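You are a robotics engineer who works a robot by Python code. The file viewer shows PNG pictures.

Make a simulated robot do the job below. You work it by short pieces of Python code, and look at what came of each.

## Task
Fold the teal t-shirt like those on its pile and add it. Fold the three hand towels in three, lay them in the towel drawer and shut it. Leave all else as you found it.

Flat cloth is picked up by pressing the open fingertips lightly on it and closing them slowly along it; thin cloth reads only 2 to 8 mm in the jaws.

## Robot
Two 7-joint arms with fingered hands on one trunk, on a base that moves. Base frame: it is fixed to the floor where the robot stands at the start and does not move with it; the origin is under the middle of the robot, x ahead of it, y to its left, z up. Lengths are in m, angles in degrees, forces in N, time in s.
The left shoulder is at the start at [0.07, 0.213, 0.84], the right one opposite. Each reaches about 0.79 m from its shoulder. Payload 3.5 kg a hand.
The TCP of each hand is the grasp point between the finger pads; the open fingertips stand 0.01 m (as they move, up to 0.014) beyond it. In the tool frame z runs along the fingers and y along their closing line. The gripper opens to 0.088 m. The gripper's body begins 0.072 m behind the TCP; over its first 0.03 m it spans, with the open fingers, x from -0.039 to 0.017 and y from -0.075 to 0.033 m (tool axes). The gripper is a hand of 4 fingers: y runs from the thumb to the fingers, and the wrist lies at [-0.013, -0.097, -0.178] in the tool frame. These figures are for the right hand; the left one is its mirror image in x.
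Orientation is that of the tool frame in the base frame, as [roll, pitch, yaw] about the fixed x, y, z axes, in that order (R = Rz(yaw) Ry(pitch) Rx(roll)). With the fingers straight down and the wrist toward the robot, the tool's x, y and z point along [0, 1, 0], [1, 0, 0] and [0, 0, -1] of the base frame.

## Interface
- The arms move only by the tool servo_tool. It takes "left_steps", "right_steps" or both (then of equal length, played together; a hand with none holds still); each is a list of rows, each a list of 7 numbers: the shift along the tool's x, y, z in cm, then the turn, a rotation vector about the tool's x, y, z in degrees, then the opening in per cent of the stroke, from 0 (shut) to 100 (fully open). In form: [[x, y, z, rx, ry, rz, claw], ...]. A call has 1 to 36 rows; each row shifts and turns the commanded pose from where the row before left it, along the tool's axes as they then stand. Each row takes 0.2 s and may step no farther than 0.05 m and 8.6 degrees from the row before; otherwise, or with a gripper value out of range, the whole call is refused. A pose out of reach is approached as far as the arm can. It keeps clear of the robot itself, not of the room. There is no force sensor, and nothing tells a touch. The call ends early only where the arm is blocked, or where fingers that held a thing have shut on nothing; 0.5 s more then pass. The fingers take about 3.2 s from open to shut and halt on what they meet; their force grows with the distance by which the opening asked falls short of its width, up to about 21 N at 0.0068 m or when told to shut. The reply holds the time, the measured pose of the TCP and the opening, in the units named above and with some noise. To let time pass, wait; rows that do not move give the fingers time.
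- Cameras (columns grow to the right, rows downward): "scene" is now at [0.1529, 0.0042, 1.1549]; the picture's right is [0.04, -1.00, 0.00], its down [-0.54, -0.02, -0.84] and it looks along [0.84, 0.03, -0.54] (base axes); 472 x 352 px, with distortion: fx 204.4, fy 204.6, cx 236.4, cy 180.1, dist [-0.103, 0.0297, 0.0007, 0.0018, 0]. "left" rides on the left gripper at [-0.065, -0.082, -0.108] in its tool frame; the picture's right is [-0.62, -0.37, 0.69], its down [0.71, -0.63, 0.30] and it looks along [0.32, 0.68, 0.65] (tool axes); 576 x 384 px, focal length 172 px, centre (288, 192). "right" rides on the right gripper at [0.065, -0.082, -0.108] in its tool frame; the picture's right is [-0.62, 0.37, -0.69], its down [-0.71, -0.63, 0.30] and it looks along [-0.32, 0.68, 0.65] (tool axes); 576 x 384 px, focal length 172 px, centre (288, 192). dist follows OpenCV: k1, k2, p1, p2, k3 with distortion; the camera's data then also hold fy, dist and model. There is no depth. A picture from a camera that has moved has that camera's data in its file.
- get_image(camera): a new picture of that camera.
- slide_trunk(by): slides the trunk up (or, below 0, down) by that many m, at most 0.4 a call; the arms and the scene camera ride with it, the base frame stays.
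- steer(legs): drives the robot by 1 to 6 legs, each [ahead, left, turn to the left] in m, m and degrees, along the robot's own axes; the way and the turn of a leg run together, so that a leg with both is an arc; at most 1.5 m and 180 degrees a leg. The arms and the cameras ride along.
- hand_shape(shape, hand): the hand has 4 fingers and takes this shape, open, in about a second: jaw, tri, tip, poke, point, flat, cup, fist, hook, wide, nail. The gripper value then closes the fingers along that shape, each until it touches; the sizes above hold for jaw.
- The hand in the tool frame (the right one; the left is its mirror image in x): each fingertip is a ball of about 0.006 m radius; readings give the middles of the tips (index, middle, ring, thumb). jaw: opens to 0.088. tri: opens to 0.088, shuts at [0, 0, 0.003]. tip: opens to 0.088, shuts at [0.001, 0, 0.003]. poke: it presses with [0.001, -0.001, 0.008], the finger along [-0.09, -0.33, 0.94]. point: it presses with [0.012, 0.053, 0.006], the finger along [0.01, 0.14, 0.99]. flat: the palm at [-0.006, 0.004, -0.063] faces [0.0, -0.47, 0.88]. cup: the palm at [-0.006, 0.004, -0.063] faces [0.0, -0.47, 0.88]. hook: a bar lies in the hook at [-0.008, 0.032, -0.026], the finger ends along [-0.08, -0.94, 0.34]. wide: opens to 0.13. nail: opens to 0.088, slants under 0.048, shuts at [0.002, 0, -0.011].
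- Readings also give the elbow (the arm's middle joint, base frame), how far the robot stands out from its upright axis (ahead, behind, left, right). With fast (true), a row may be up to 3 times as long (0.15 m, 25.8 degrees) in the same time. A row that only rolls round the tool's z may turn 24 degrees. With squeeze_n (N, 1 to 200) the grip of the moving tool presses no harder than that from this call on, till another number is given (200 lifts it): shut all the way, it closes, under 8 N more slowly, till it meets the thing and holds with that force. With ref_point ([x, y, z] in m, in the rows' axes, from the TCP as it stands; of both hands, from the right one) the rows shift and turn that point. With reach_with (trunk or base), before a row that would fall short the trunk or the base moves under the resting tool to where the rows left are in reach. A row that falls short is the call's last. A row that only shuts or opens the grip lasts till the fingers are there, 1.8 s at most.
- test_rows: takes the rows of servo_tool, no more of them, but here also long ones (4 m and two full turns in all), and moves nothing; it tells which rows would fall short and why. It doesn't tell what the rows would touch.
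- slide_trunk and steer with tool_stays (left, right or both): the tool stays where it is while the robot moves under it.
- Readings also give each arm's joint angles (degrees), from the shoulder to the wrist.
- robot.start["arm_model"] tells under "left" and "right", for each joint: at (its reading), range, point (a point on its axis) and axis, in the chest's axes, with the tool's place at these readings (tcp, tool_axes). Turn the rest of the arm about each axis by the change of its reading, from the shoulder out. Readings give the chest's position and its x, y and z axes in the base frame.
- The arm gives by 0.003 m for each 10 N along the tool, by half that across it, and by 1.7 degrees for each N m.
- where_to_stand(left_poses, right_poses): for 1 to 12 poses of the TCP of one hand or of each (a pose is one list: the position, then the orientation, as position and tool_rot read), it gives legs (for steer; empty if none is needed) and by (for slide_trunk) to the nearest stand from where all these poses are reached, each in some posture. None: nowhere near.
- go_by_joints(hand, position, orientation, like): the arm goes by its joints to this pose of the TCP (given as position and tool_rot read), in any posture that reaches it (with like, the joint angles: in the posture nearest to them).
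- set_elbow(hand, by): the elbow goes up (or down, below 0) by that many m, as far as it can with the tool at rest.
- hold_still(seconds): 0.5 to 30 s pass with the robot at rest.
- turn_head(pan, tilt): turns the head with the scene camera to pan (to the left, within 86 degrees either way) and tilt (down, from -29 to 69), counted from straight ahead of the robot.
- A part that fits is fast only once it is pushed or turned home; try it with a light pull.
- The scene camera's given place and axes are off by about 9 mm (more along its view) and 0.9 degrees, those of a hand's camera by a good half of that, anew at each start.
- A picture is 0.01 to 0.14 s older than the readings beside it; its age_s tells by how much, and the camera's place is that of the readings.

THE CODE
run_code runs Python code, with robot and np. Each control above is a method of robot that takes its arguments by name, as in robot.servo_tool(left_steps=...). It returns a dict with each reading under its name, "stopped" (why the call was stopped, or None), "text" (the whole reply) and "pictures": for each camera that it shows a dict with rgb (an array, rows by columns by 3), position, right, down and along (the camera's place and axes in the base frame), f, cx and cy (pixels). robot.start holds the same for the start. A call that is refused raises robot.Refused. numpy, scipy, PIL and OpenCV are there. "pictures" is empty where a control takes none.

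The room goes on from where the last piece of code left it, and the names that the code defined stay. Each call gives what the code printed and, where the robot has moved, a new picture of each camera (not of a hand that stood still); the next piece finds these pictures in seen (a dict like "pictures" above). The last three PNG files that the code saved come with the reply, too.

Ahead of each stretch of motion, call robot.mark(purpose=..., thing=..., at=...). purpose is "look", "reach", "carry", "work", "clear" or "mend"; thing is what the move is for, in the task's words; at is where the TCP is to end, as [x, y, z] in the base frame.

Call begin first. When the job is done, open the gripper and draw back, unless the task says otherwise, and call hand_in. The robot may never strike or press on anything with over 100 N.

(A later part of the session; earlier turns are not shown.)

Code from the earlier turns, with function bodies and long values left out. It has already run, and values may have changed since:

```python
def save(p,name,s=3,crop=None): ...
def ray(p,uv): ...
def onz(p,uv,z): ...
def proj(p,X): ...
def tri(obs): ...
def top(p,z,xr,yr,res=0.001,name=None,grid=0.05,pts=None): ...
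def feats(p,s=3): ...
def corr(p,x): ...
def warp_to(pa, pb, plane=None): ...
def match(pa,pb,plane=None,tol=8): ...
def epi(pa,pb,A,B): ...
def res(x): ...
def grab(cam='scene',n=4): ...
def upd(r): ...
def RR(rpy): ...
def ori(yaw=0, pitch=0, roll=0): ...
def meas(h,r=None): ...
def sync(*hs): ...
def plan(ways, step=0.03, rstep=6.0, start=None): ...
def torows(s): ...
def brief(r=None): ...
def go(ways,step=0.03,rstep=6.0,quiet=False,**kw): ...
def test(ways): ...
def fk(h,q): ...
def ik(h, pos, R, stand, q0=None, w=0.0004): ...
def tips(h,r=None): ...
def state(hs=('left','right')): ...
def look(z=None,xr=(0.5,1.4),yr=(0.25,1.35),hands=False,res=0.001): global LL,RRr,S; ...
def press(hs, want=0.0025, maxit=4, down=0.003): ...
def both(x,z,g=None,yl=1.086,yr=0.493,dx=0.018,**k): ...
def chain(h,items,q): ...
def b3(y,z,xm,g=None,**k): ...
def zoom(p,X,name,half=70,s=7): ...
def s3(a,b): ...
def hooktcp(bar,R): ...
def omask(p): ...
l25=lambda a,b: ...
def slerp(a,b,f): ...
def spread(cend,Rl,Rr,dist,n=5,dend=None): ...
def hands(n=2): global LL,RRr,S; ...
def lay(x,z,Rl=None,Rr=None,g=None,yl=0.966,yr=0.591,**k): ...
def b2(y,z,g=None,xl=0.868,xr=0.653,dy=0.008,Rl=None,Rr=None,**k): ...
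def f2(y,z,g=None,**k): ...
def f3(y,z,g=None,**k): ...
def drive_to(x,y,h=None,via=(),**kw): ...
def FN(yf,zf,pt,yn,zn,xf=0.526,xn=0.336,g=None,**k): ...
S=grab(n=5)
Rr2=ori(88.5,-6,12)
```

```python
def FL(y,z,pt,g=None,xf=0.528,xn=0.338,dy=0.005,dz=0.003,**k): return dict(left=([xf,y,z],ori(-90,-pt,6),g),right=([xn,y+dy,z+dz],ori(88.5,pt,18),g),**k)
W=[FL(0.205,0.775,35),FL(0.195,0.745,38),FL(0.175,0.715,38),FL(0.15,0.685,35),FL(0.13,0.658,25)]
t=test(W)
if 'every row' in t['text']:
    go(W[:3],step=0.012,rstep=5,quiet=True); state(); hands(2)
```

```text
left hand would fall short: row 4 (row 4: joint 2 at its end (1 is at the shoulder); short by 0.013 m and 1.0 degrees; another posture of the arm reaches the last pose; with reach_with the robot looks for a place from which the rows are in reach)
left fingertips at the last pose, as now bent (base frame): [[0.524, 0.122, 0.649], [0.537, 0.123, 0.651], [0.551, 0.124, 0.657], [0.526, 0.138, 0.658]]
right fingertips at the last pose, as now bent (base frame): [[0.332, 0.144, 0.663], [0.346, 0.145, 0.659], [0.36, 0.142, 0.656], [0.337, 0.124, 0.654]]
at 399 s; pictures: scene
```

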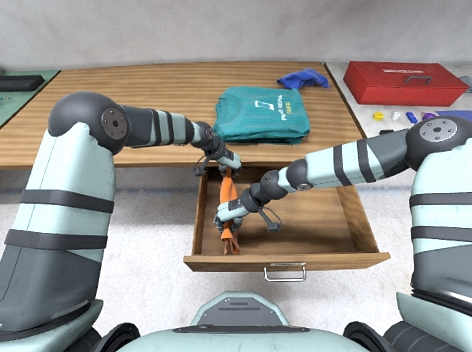

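```python
def FL(y,z,pl,pr,g=None,xf=0.528,xn=0.338,dy=0.005,dz=0.003,**k): return dict(left=([xf,y,z],ori(-90,-pl,6),g),right=([xn,y+dy,z+dz],ori(88.5,pr,18),g),**k)
W=[FL(0.21,0.775,35,35),FL(0.20,0.745,38,38),FL(0.18,0.715,33,38),FL(0.155,0.685,22,30),FL(0.135,0.658,8,15)]
t=test(W)
if 'every row' in t['text']:
    go(W[:3],step=0.012,rstep=5,quiet=True); state(); hands(2)
```

```text
every row is in reach
left fingertips at the last pose, as now bent (base frame): [[0.524, 0.125, 0.652], [0.537, 0.126, 0.654], [0.551, 0.129, 0.659], [0.526, 0.143, 0.656]]
right fingertips at the last pose, as now bent (base frame): [[0.332, 0.15, 0.662], [0.346, 0.149, 0.657], [0.359, 0.145, 0.655], [0.337, 0.128, 0.656]]
left cmd z 0.7150 err [ 1.   0.  -1.3] rot [-0.2 -0.1  0.3] tipz [0.7054 0.7072 0.7123 0.7162] w 0.0059
right cmd z 0.7180 err [-0.2 -1.2  0. ] rot [ 0.2 -0.   0. ] tipz [0.7224 0.7182 0.7144 0.7097] w 0.0064
at 402 s; pictures: scene, right, left, s.png, h.png
```

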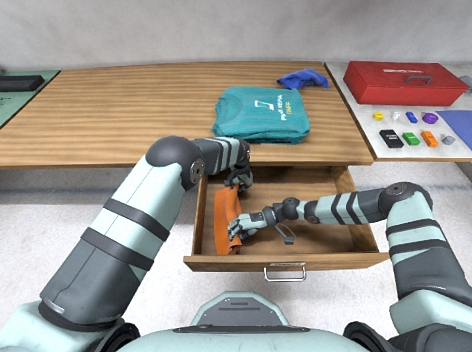

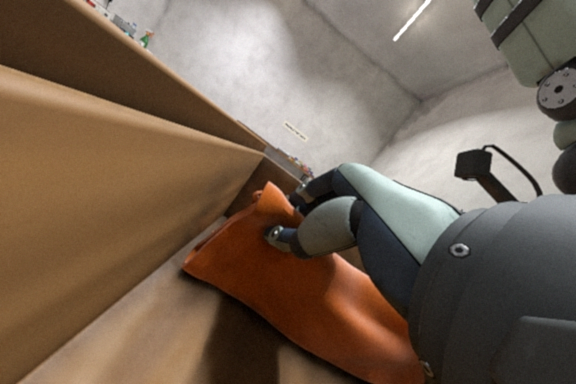

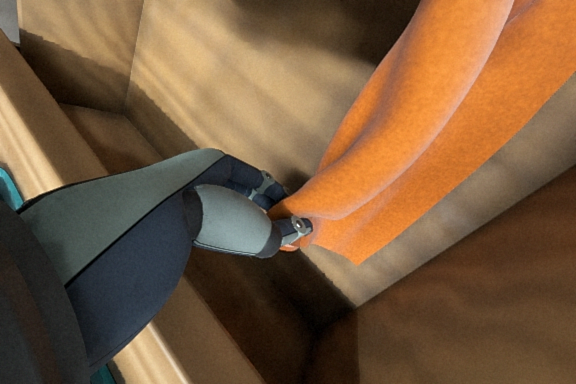

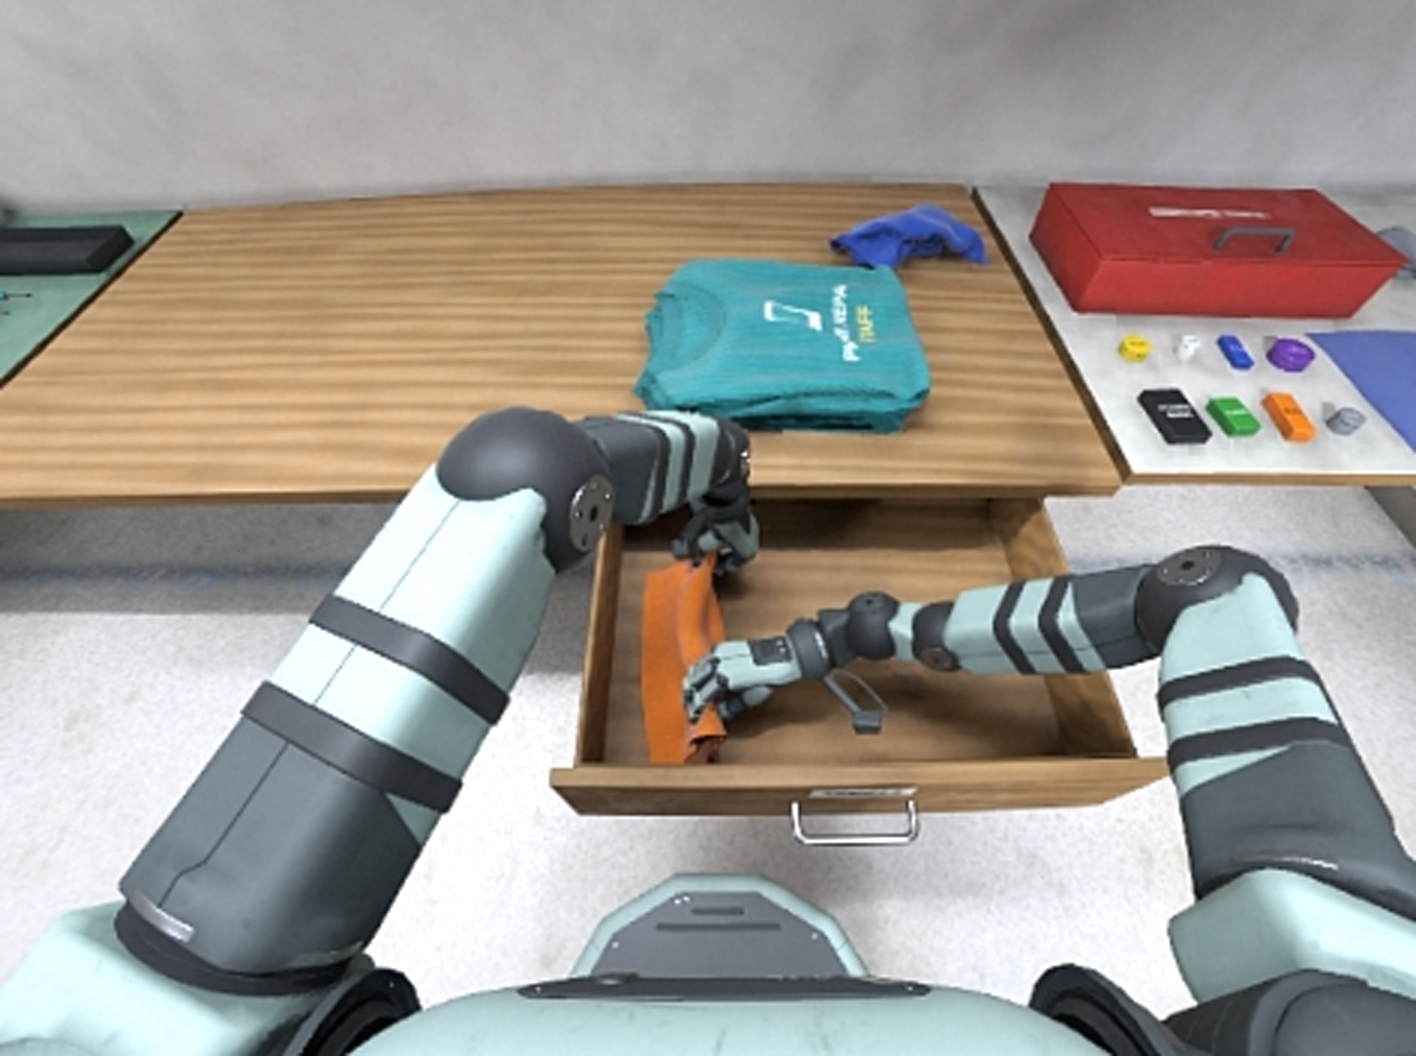

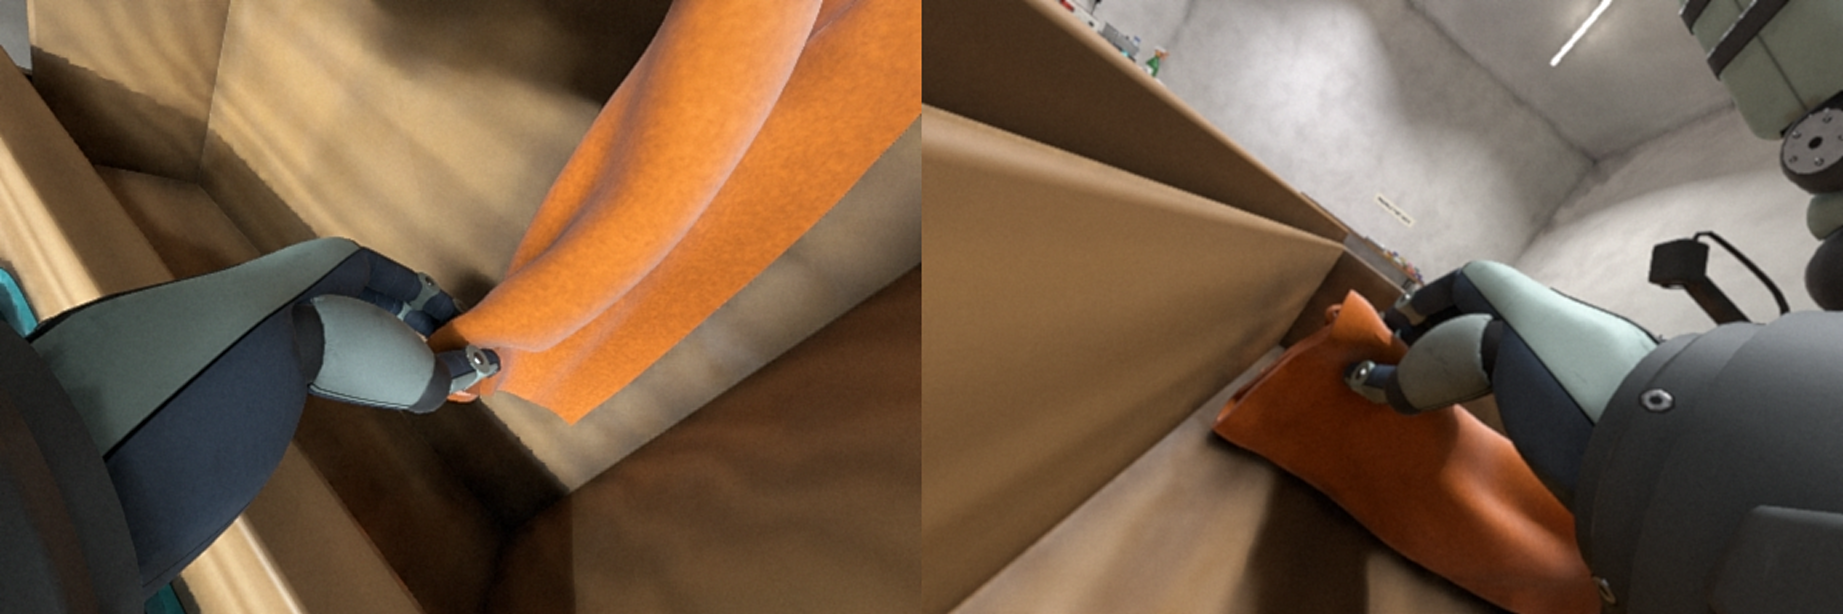

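```python
W=[FL(0.15,0.698,26,38),FL(0.13,0.682,18,33)]
t=test(W)
if 'every row' in t['text']:
    go(W,step=0.012,rstep=5,quiet=True); state(); hands(2)
    m3=zoom(S,[0.42,0.16,0.66],'c.png',half=45,s=11)
```

```text
every row is in reach
left fingertips at the last pose, as now bent (base frame): [[0.523, 0.122, 0.675], [0.537, 0.123, 0.677], [0.551, 0.125, 0.681], [0.525, 0.139, 0.682]]
right fingertips at the last pose, as now bent (base frame): [[0.332, 0.144, 0.689], [0.346, 0.145, 0.684], [0.36, 0.141, 0.68], [0.337, 0.126, 0.677]]
left cmd z 0.6820 err [ 0.6  0.4 -0.7] rot [ 0.2 -0.   0.3] tipz [0.6748 0.6765 0.6824 0.6809] w 0.0048
right cmd z 0.6850 err [ 0.3 -1.5 -0.1] rot [-0.1  0.3  0. ] tipz [0.6886 0.6841 0.6805 0.678 ] w 0.0062
c.png origin 194 174 scale 11
at 404 s; pictures: scene, right, left, s.png, h.png, c.png
```

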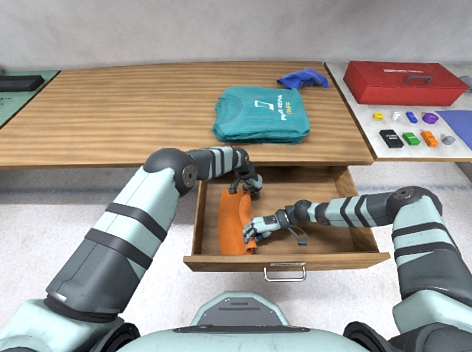

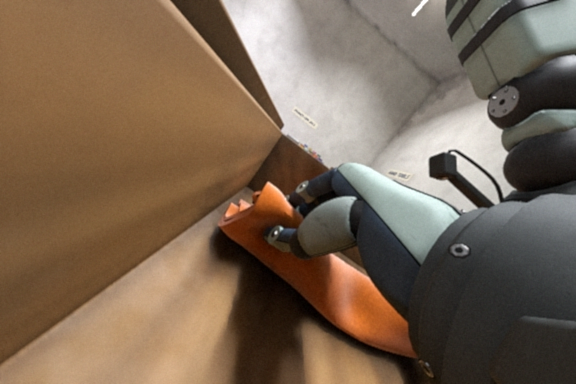

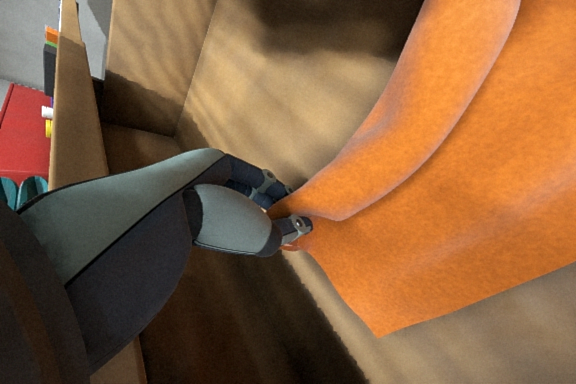

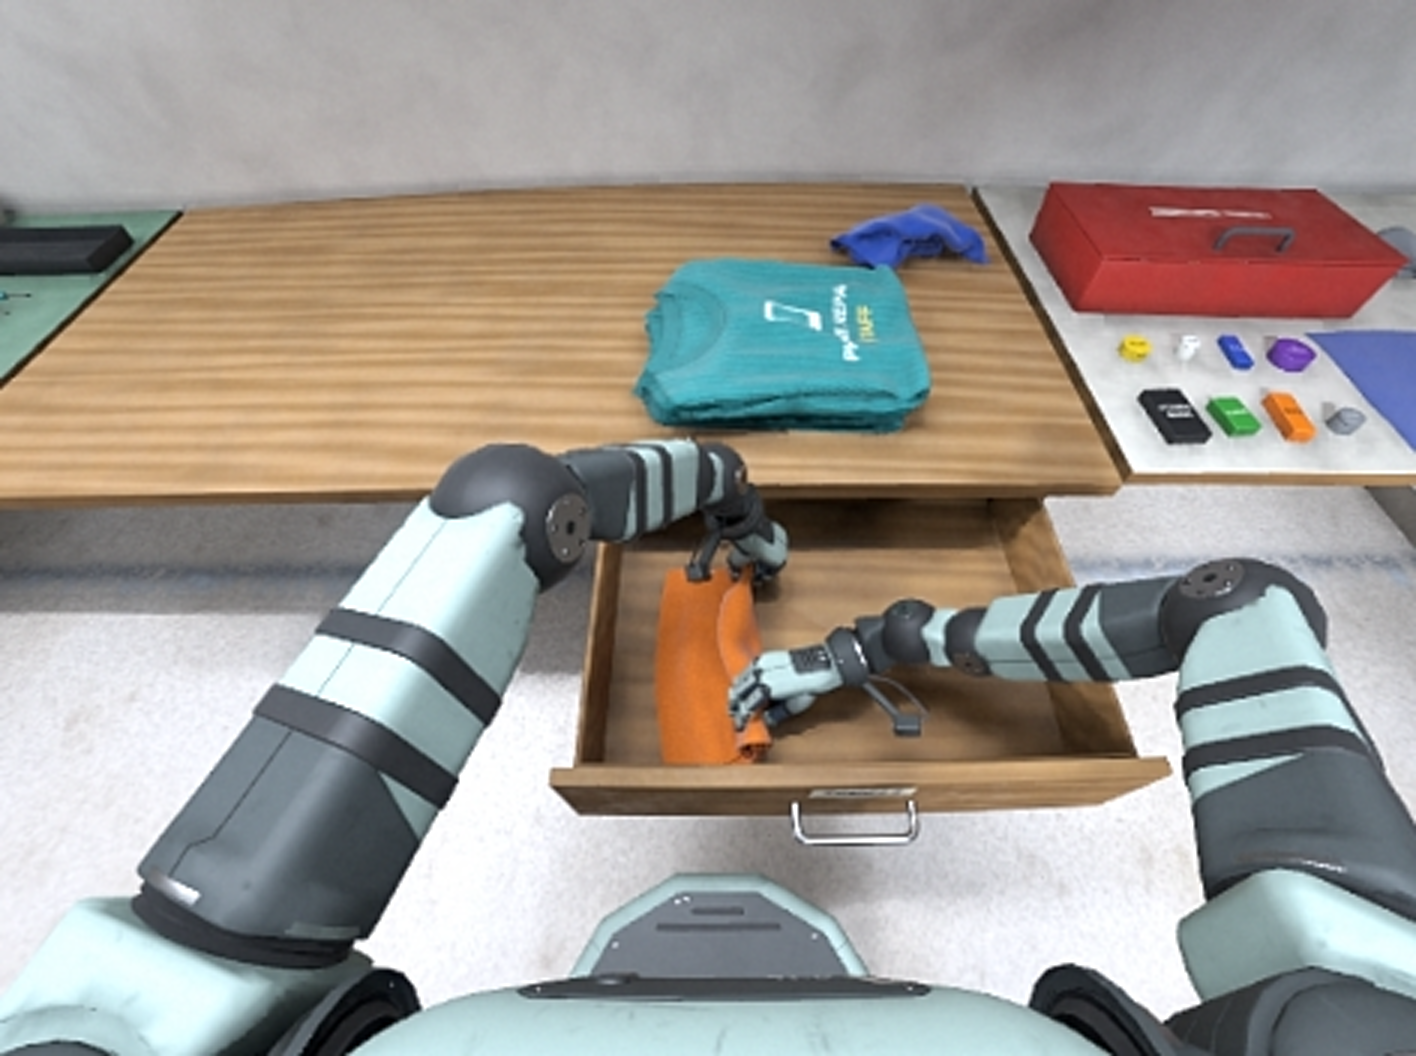

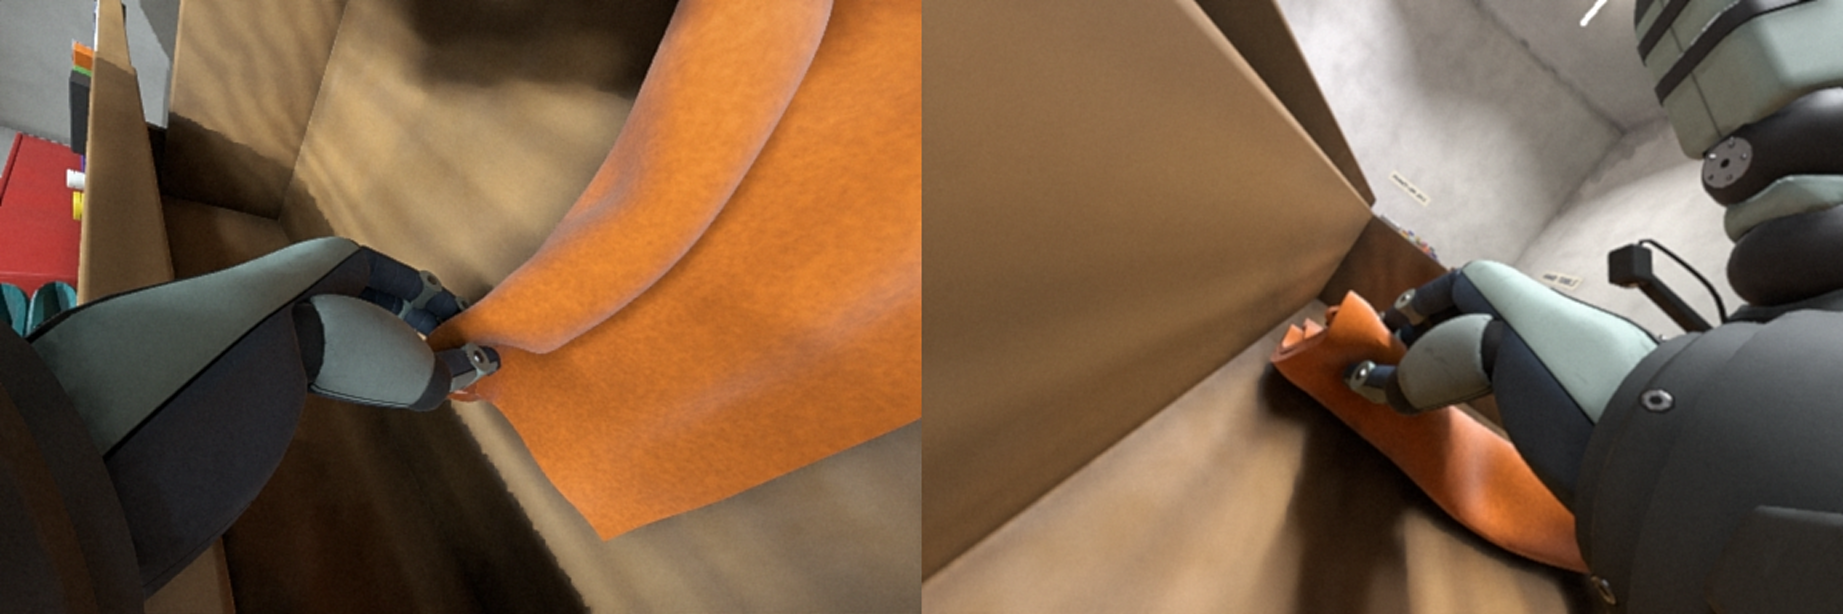

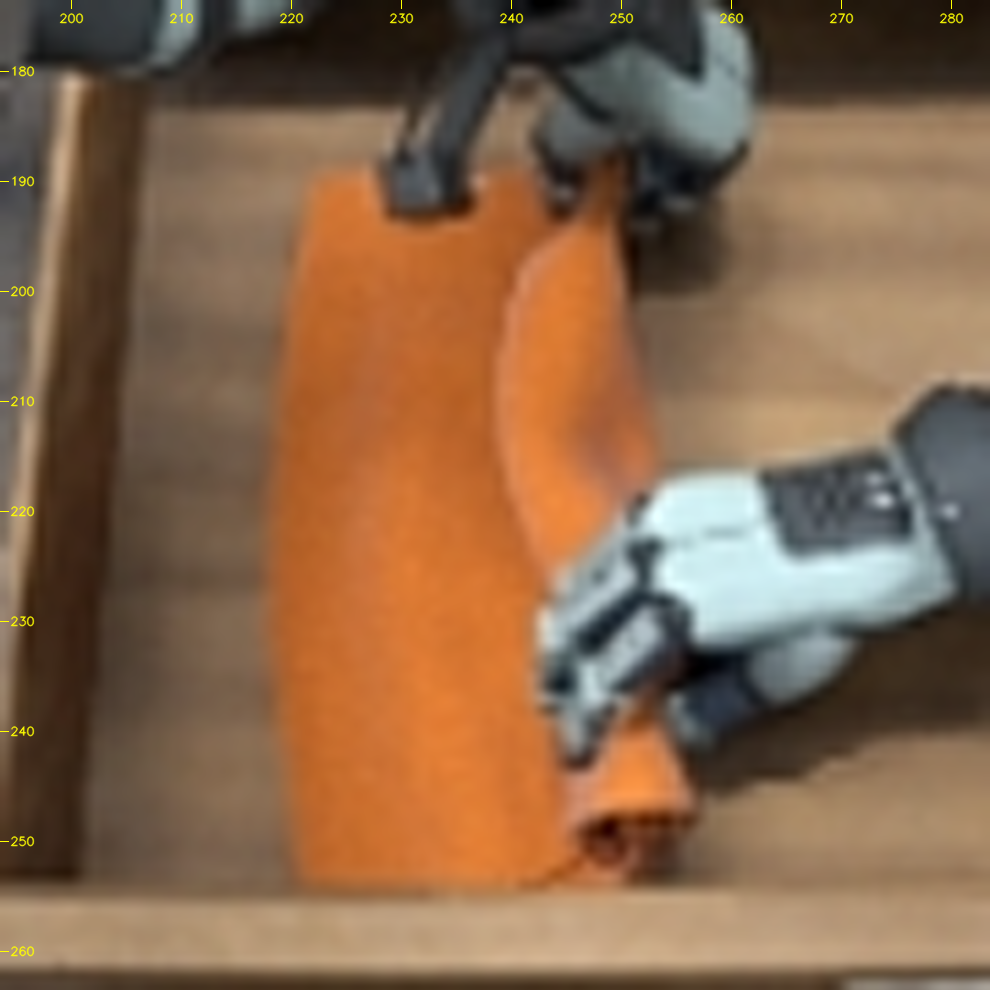

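```python
W=[FL(0.115,0.664,4,12,xf=0.529,xn=0.337),FL(0.112,0.660,0,4,g=45,xf=0.529,xn=0.337,n=5)]
go(W,step=0.012,rstep=6,quiet=True); state(); hands(2)
m3=zoom(S,[0.42,0.16,0.66],'c.png',half=45,s=11)
```

```text
left cmd z 0.6600 err [-0.1  0.5 -0.8] rot [ 0.1 -0.1  0.1] tipz [0.6556 0.6567 0.6608 0.6578] w 0.0398
right cmd z 0.6630 err [-0.2 -1.1 -0.1] rot [-0.1  0.1  0.1] tipz [0.663  0.6592 0.6572 0.6591] w 0.0395
c.png origin 194 174 scale 11
at 407 s; pictures: scene, right, left, s.png, h.png, c.png
```

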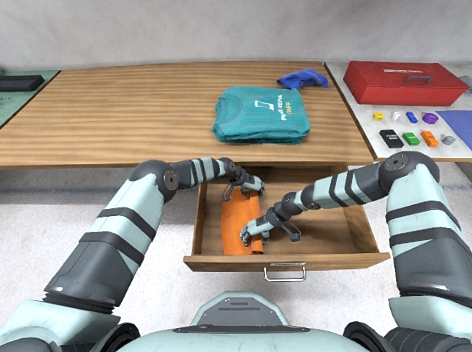

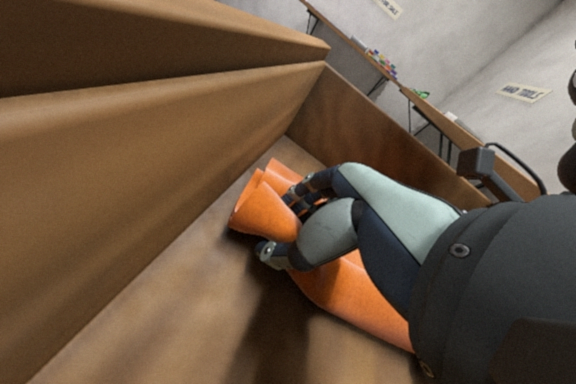

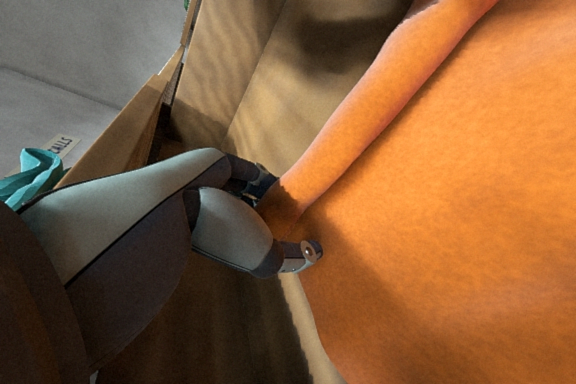

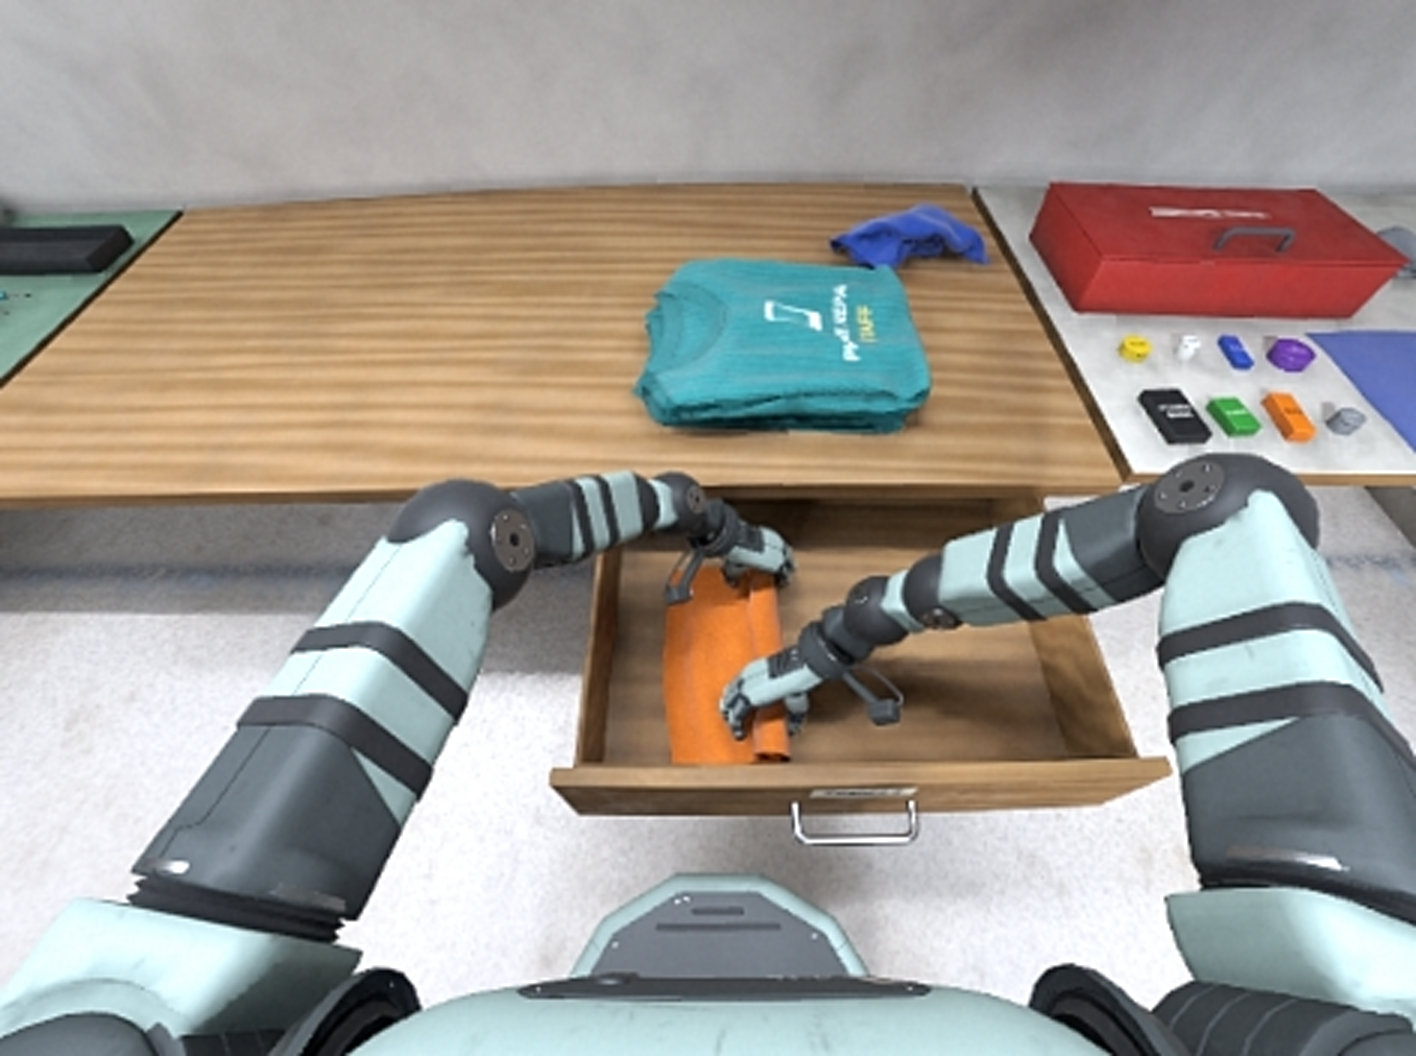

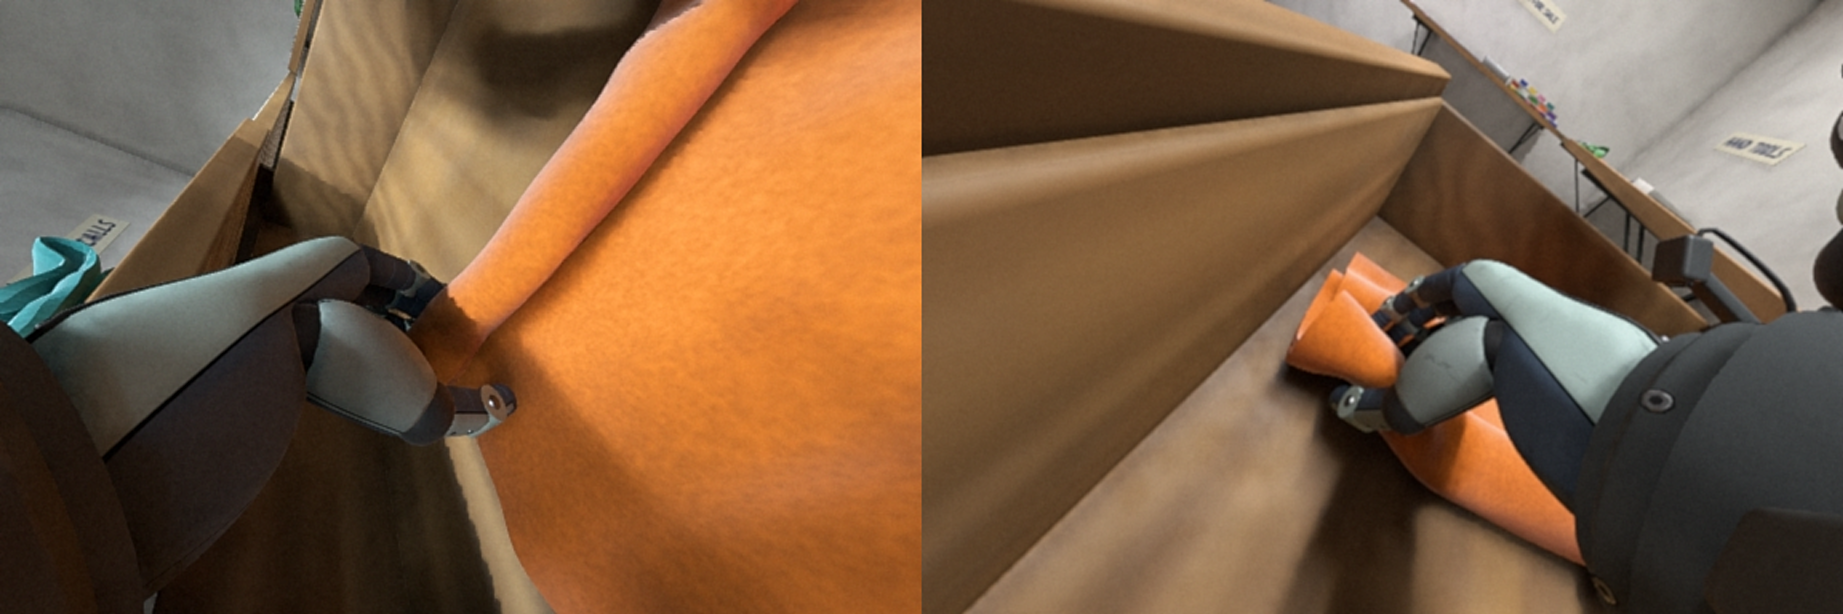

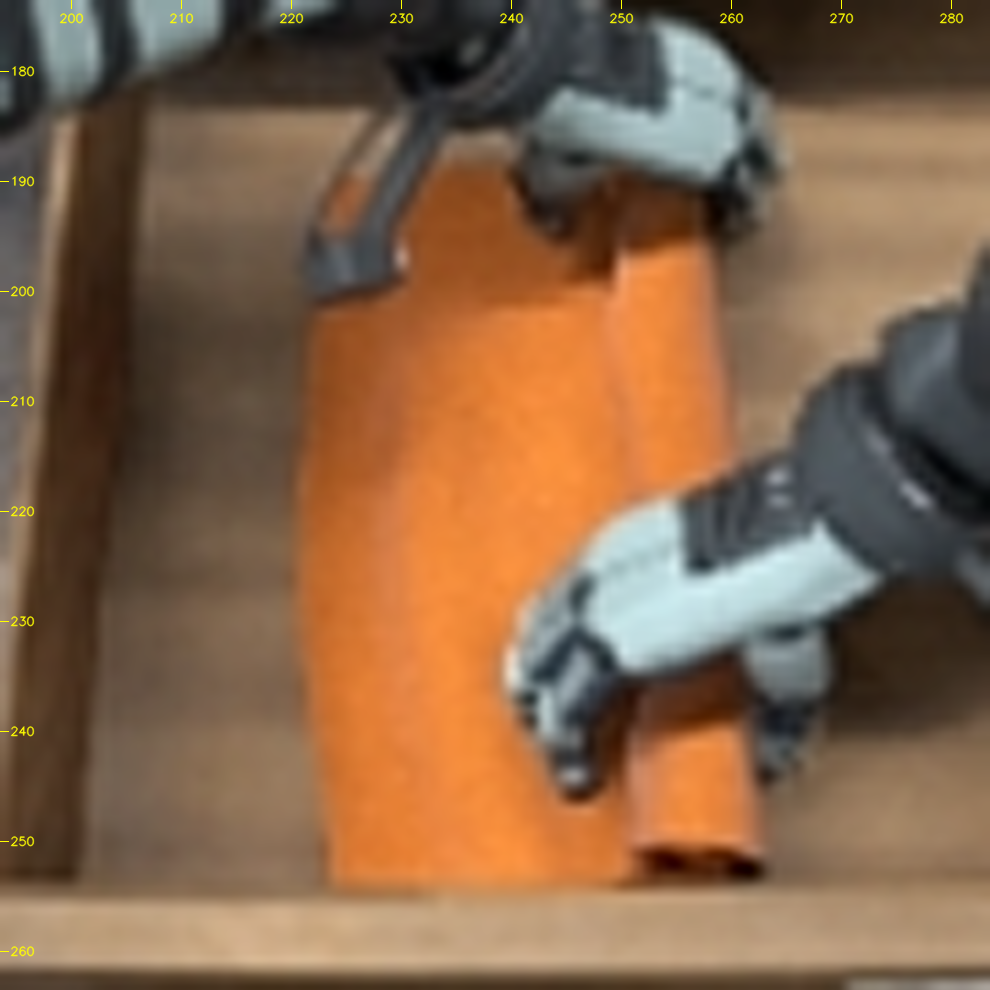

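```python
go([FL(0.045,0.660,0,2,g=55,xf=0.528,xn=0.336)],step=0.008,quiet=True); state(); hands(2)
m3=zoom(S,[0.42,0.14,0.66],'c.png',half=45,s=11)
```

```text
left cmd z 0.6600 err [ 0.   0.3 -1.4] rot [ 0.1 -0.2  0.1] tipz [0.6558 0.656  0.6617 0.6571] w 0.0476
right cmd z 0.6630 err [ 0.  -0.9  0.6] rot [-0.2 -0.2  0. ] tipz [0.6632 0.6584 0.6566 0.6605] w 0.047
c.png origin 200 174 scale 11
at 409 s; pictures: scene, right, left, s.png, h.png, c.png
```

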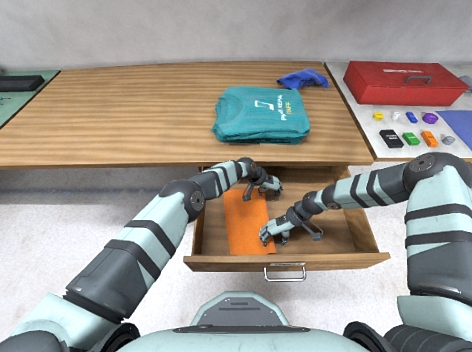

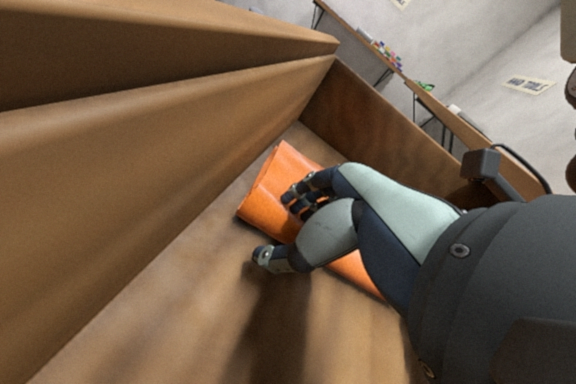

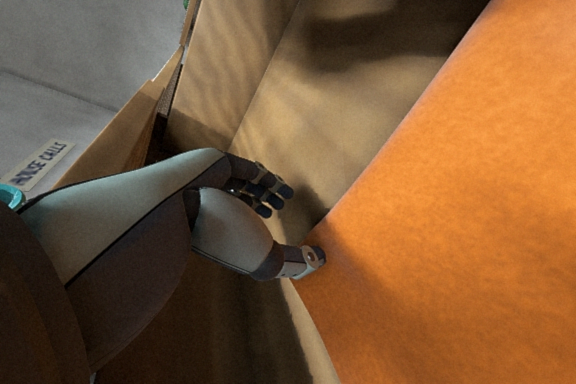

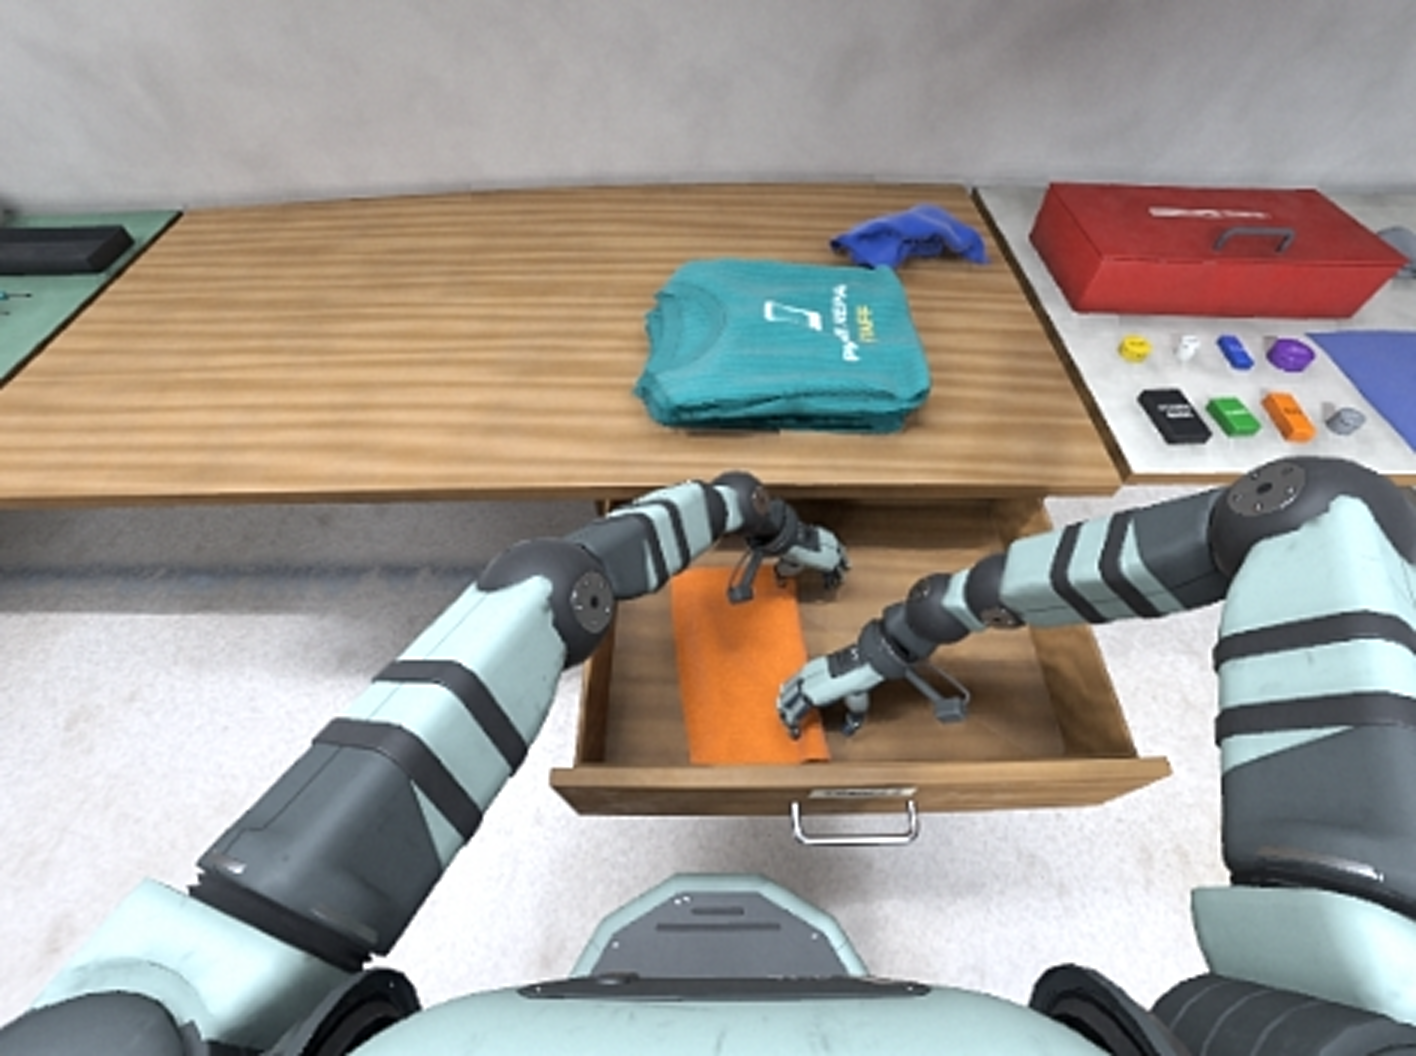

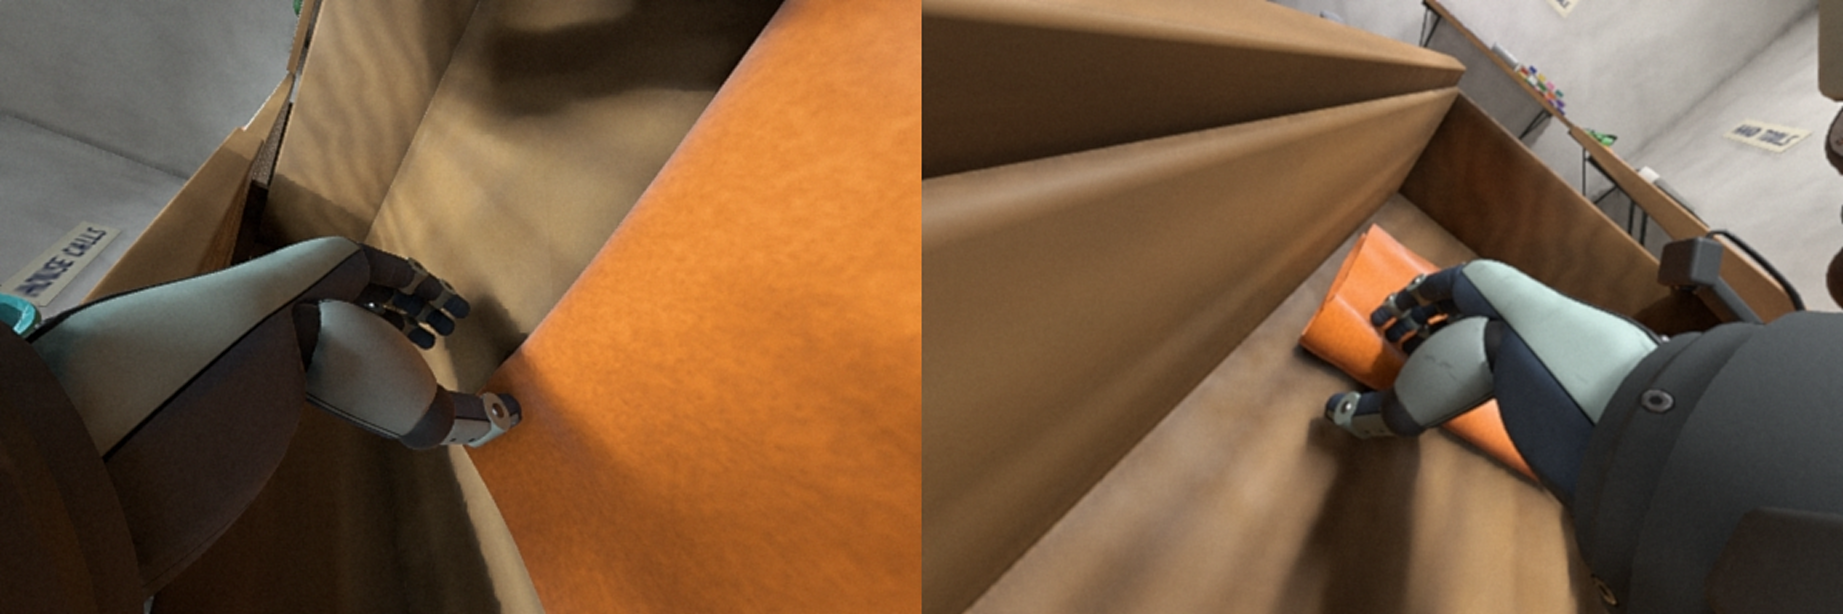

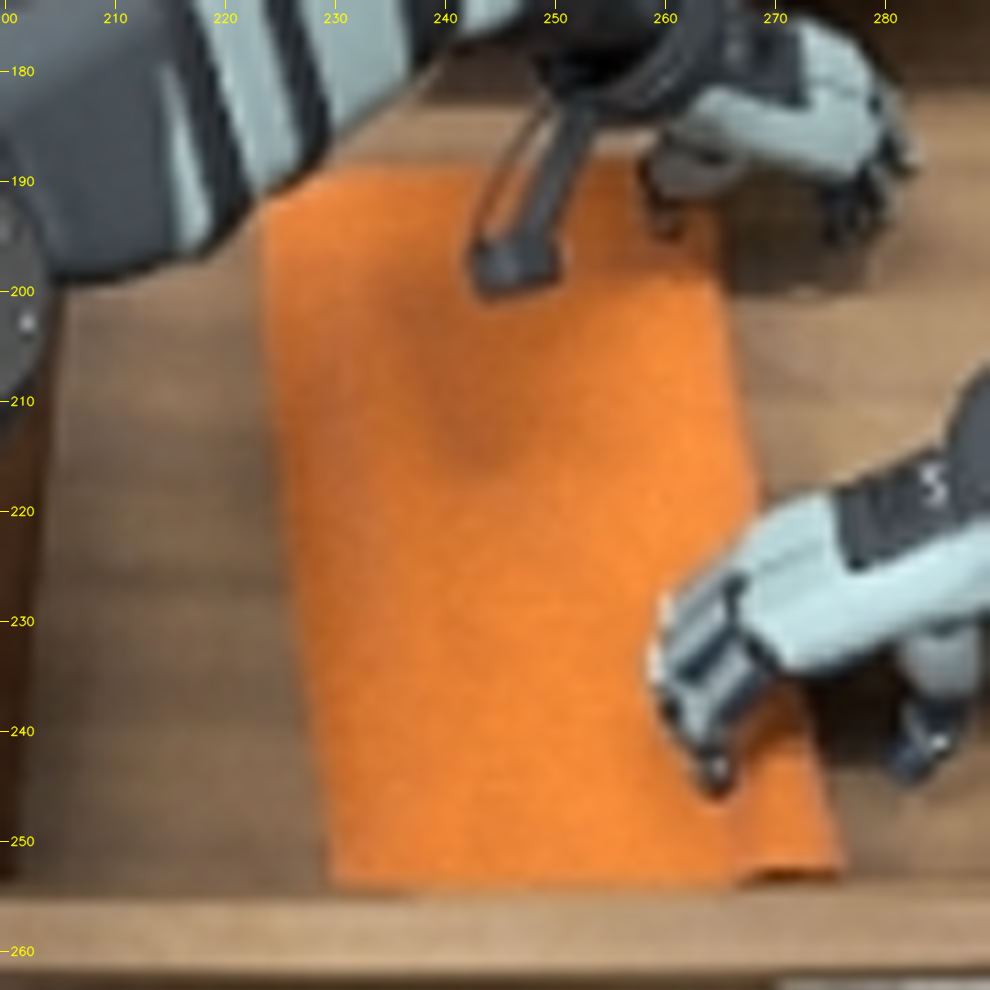

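```python
robot.mark(purpose='clear',thing='orange hand towel',at=[0.5,0.2,0.8])
go([dict(left=([0.526,0.045,0.69],),right=([0.338,0.045,0.695],),step=0.017),
    dict(left=([0.50,0.27,0.81],ori(-70,0,5)),right=([0.37,-0.08,0.81],ori(70,0,10)))],quiet=True); state()
hands(3); _=top(S,0.65,(0.2,0.7),(-0.1,0.4),res=0.0006,name='t.png')
```

```text
left cmd z 0.8100 err [ 0.3  1.5 -0.6] rot [0.1 0.1 0.4] tipz [0.8066 0.8067 0.8122 0.8078] w 0.0476
right cmd z 0.8100 err [-0.2 -0.3  0.2] rot [-0.2  0.  -0.2] tipz [0.808  0.8051 0.8053 0.8084] w 0.0473
at 413 s; pictures: scene, right, left, s.png, h.png, t.png
```

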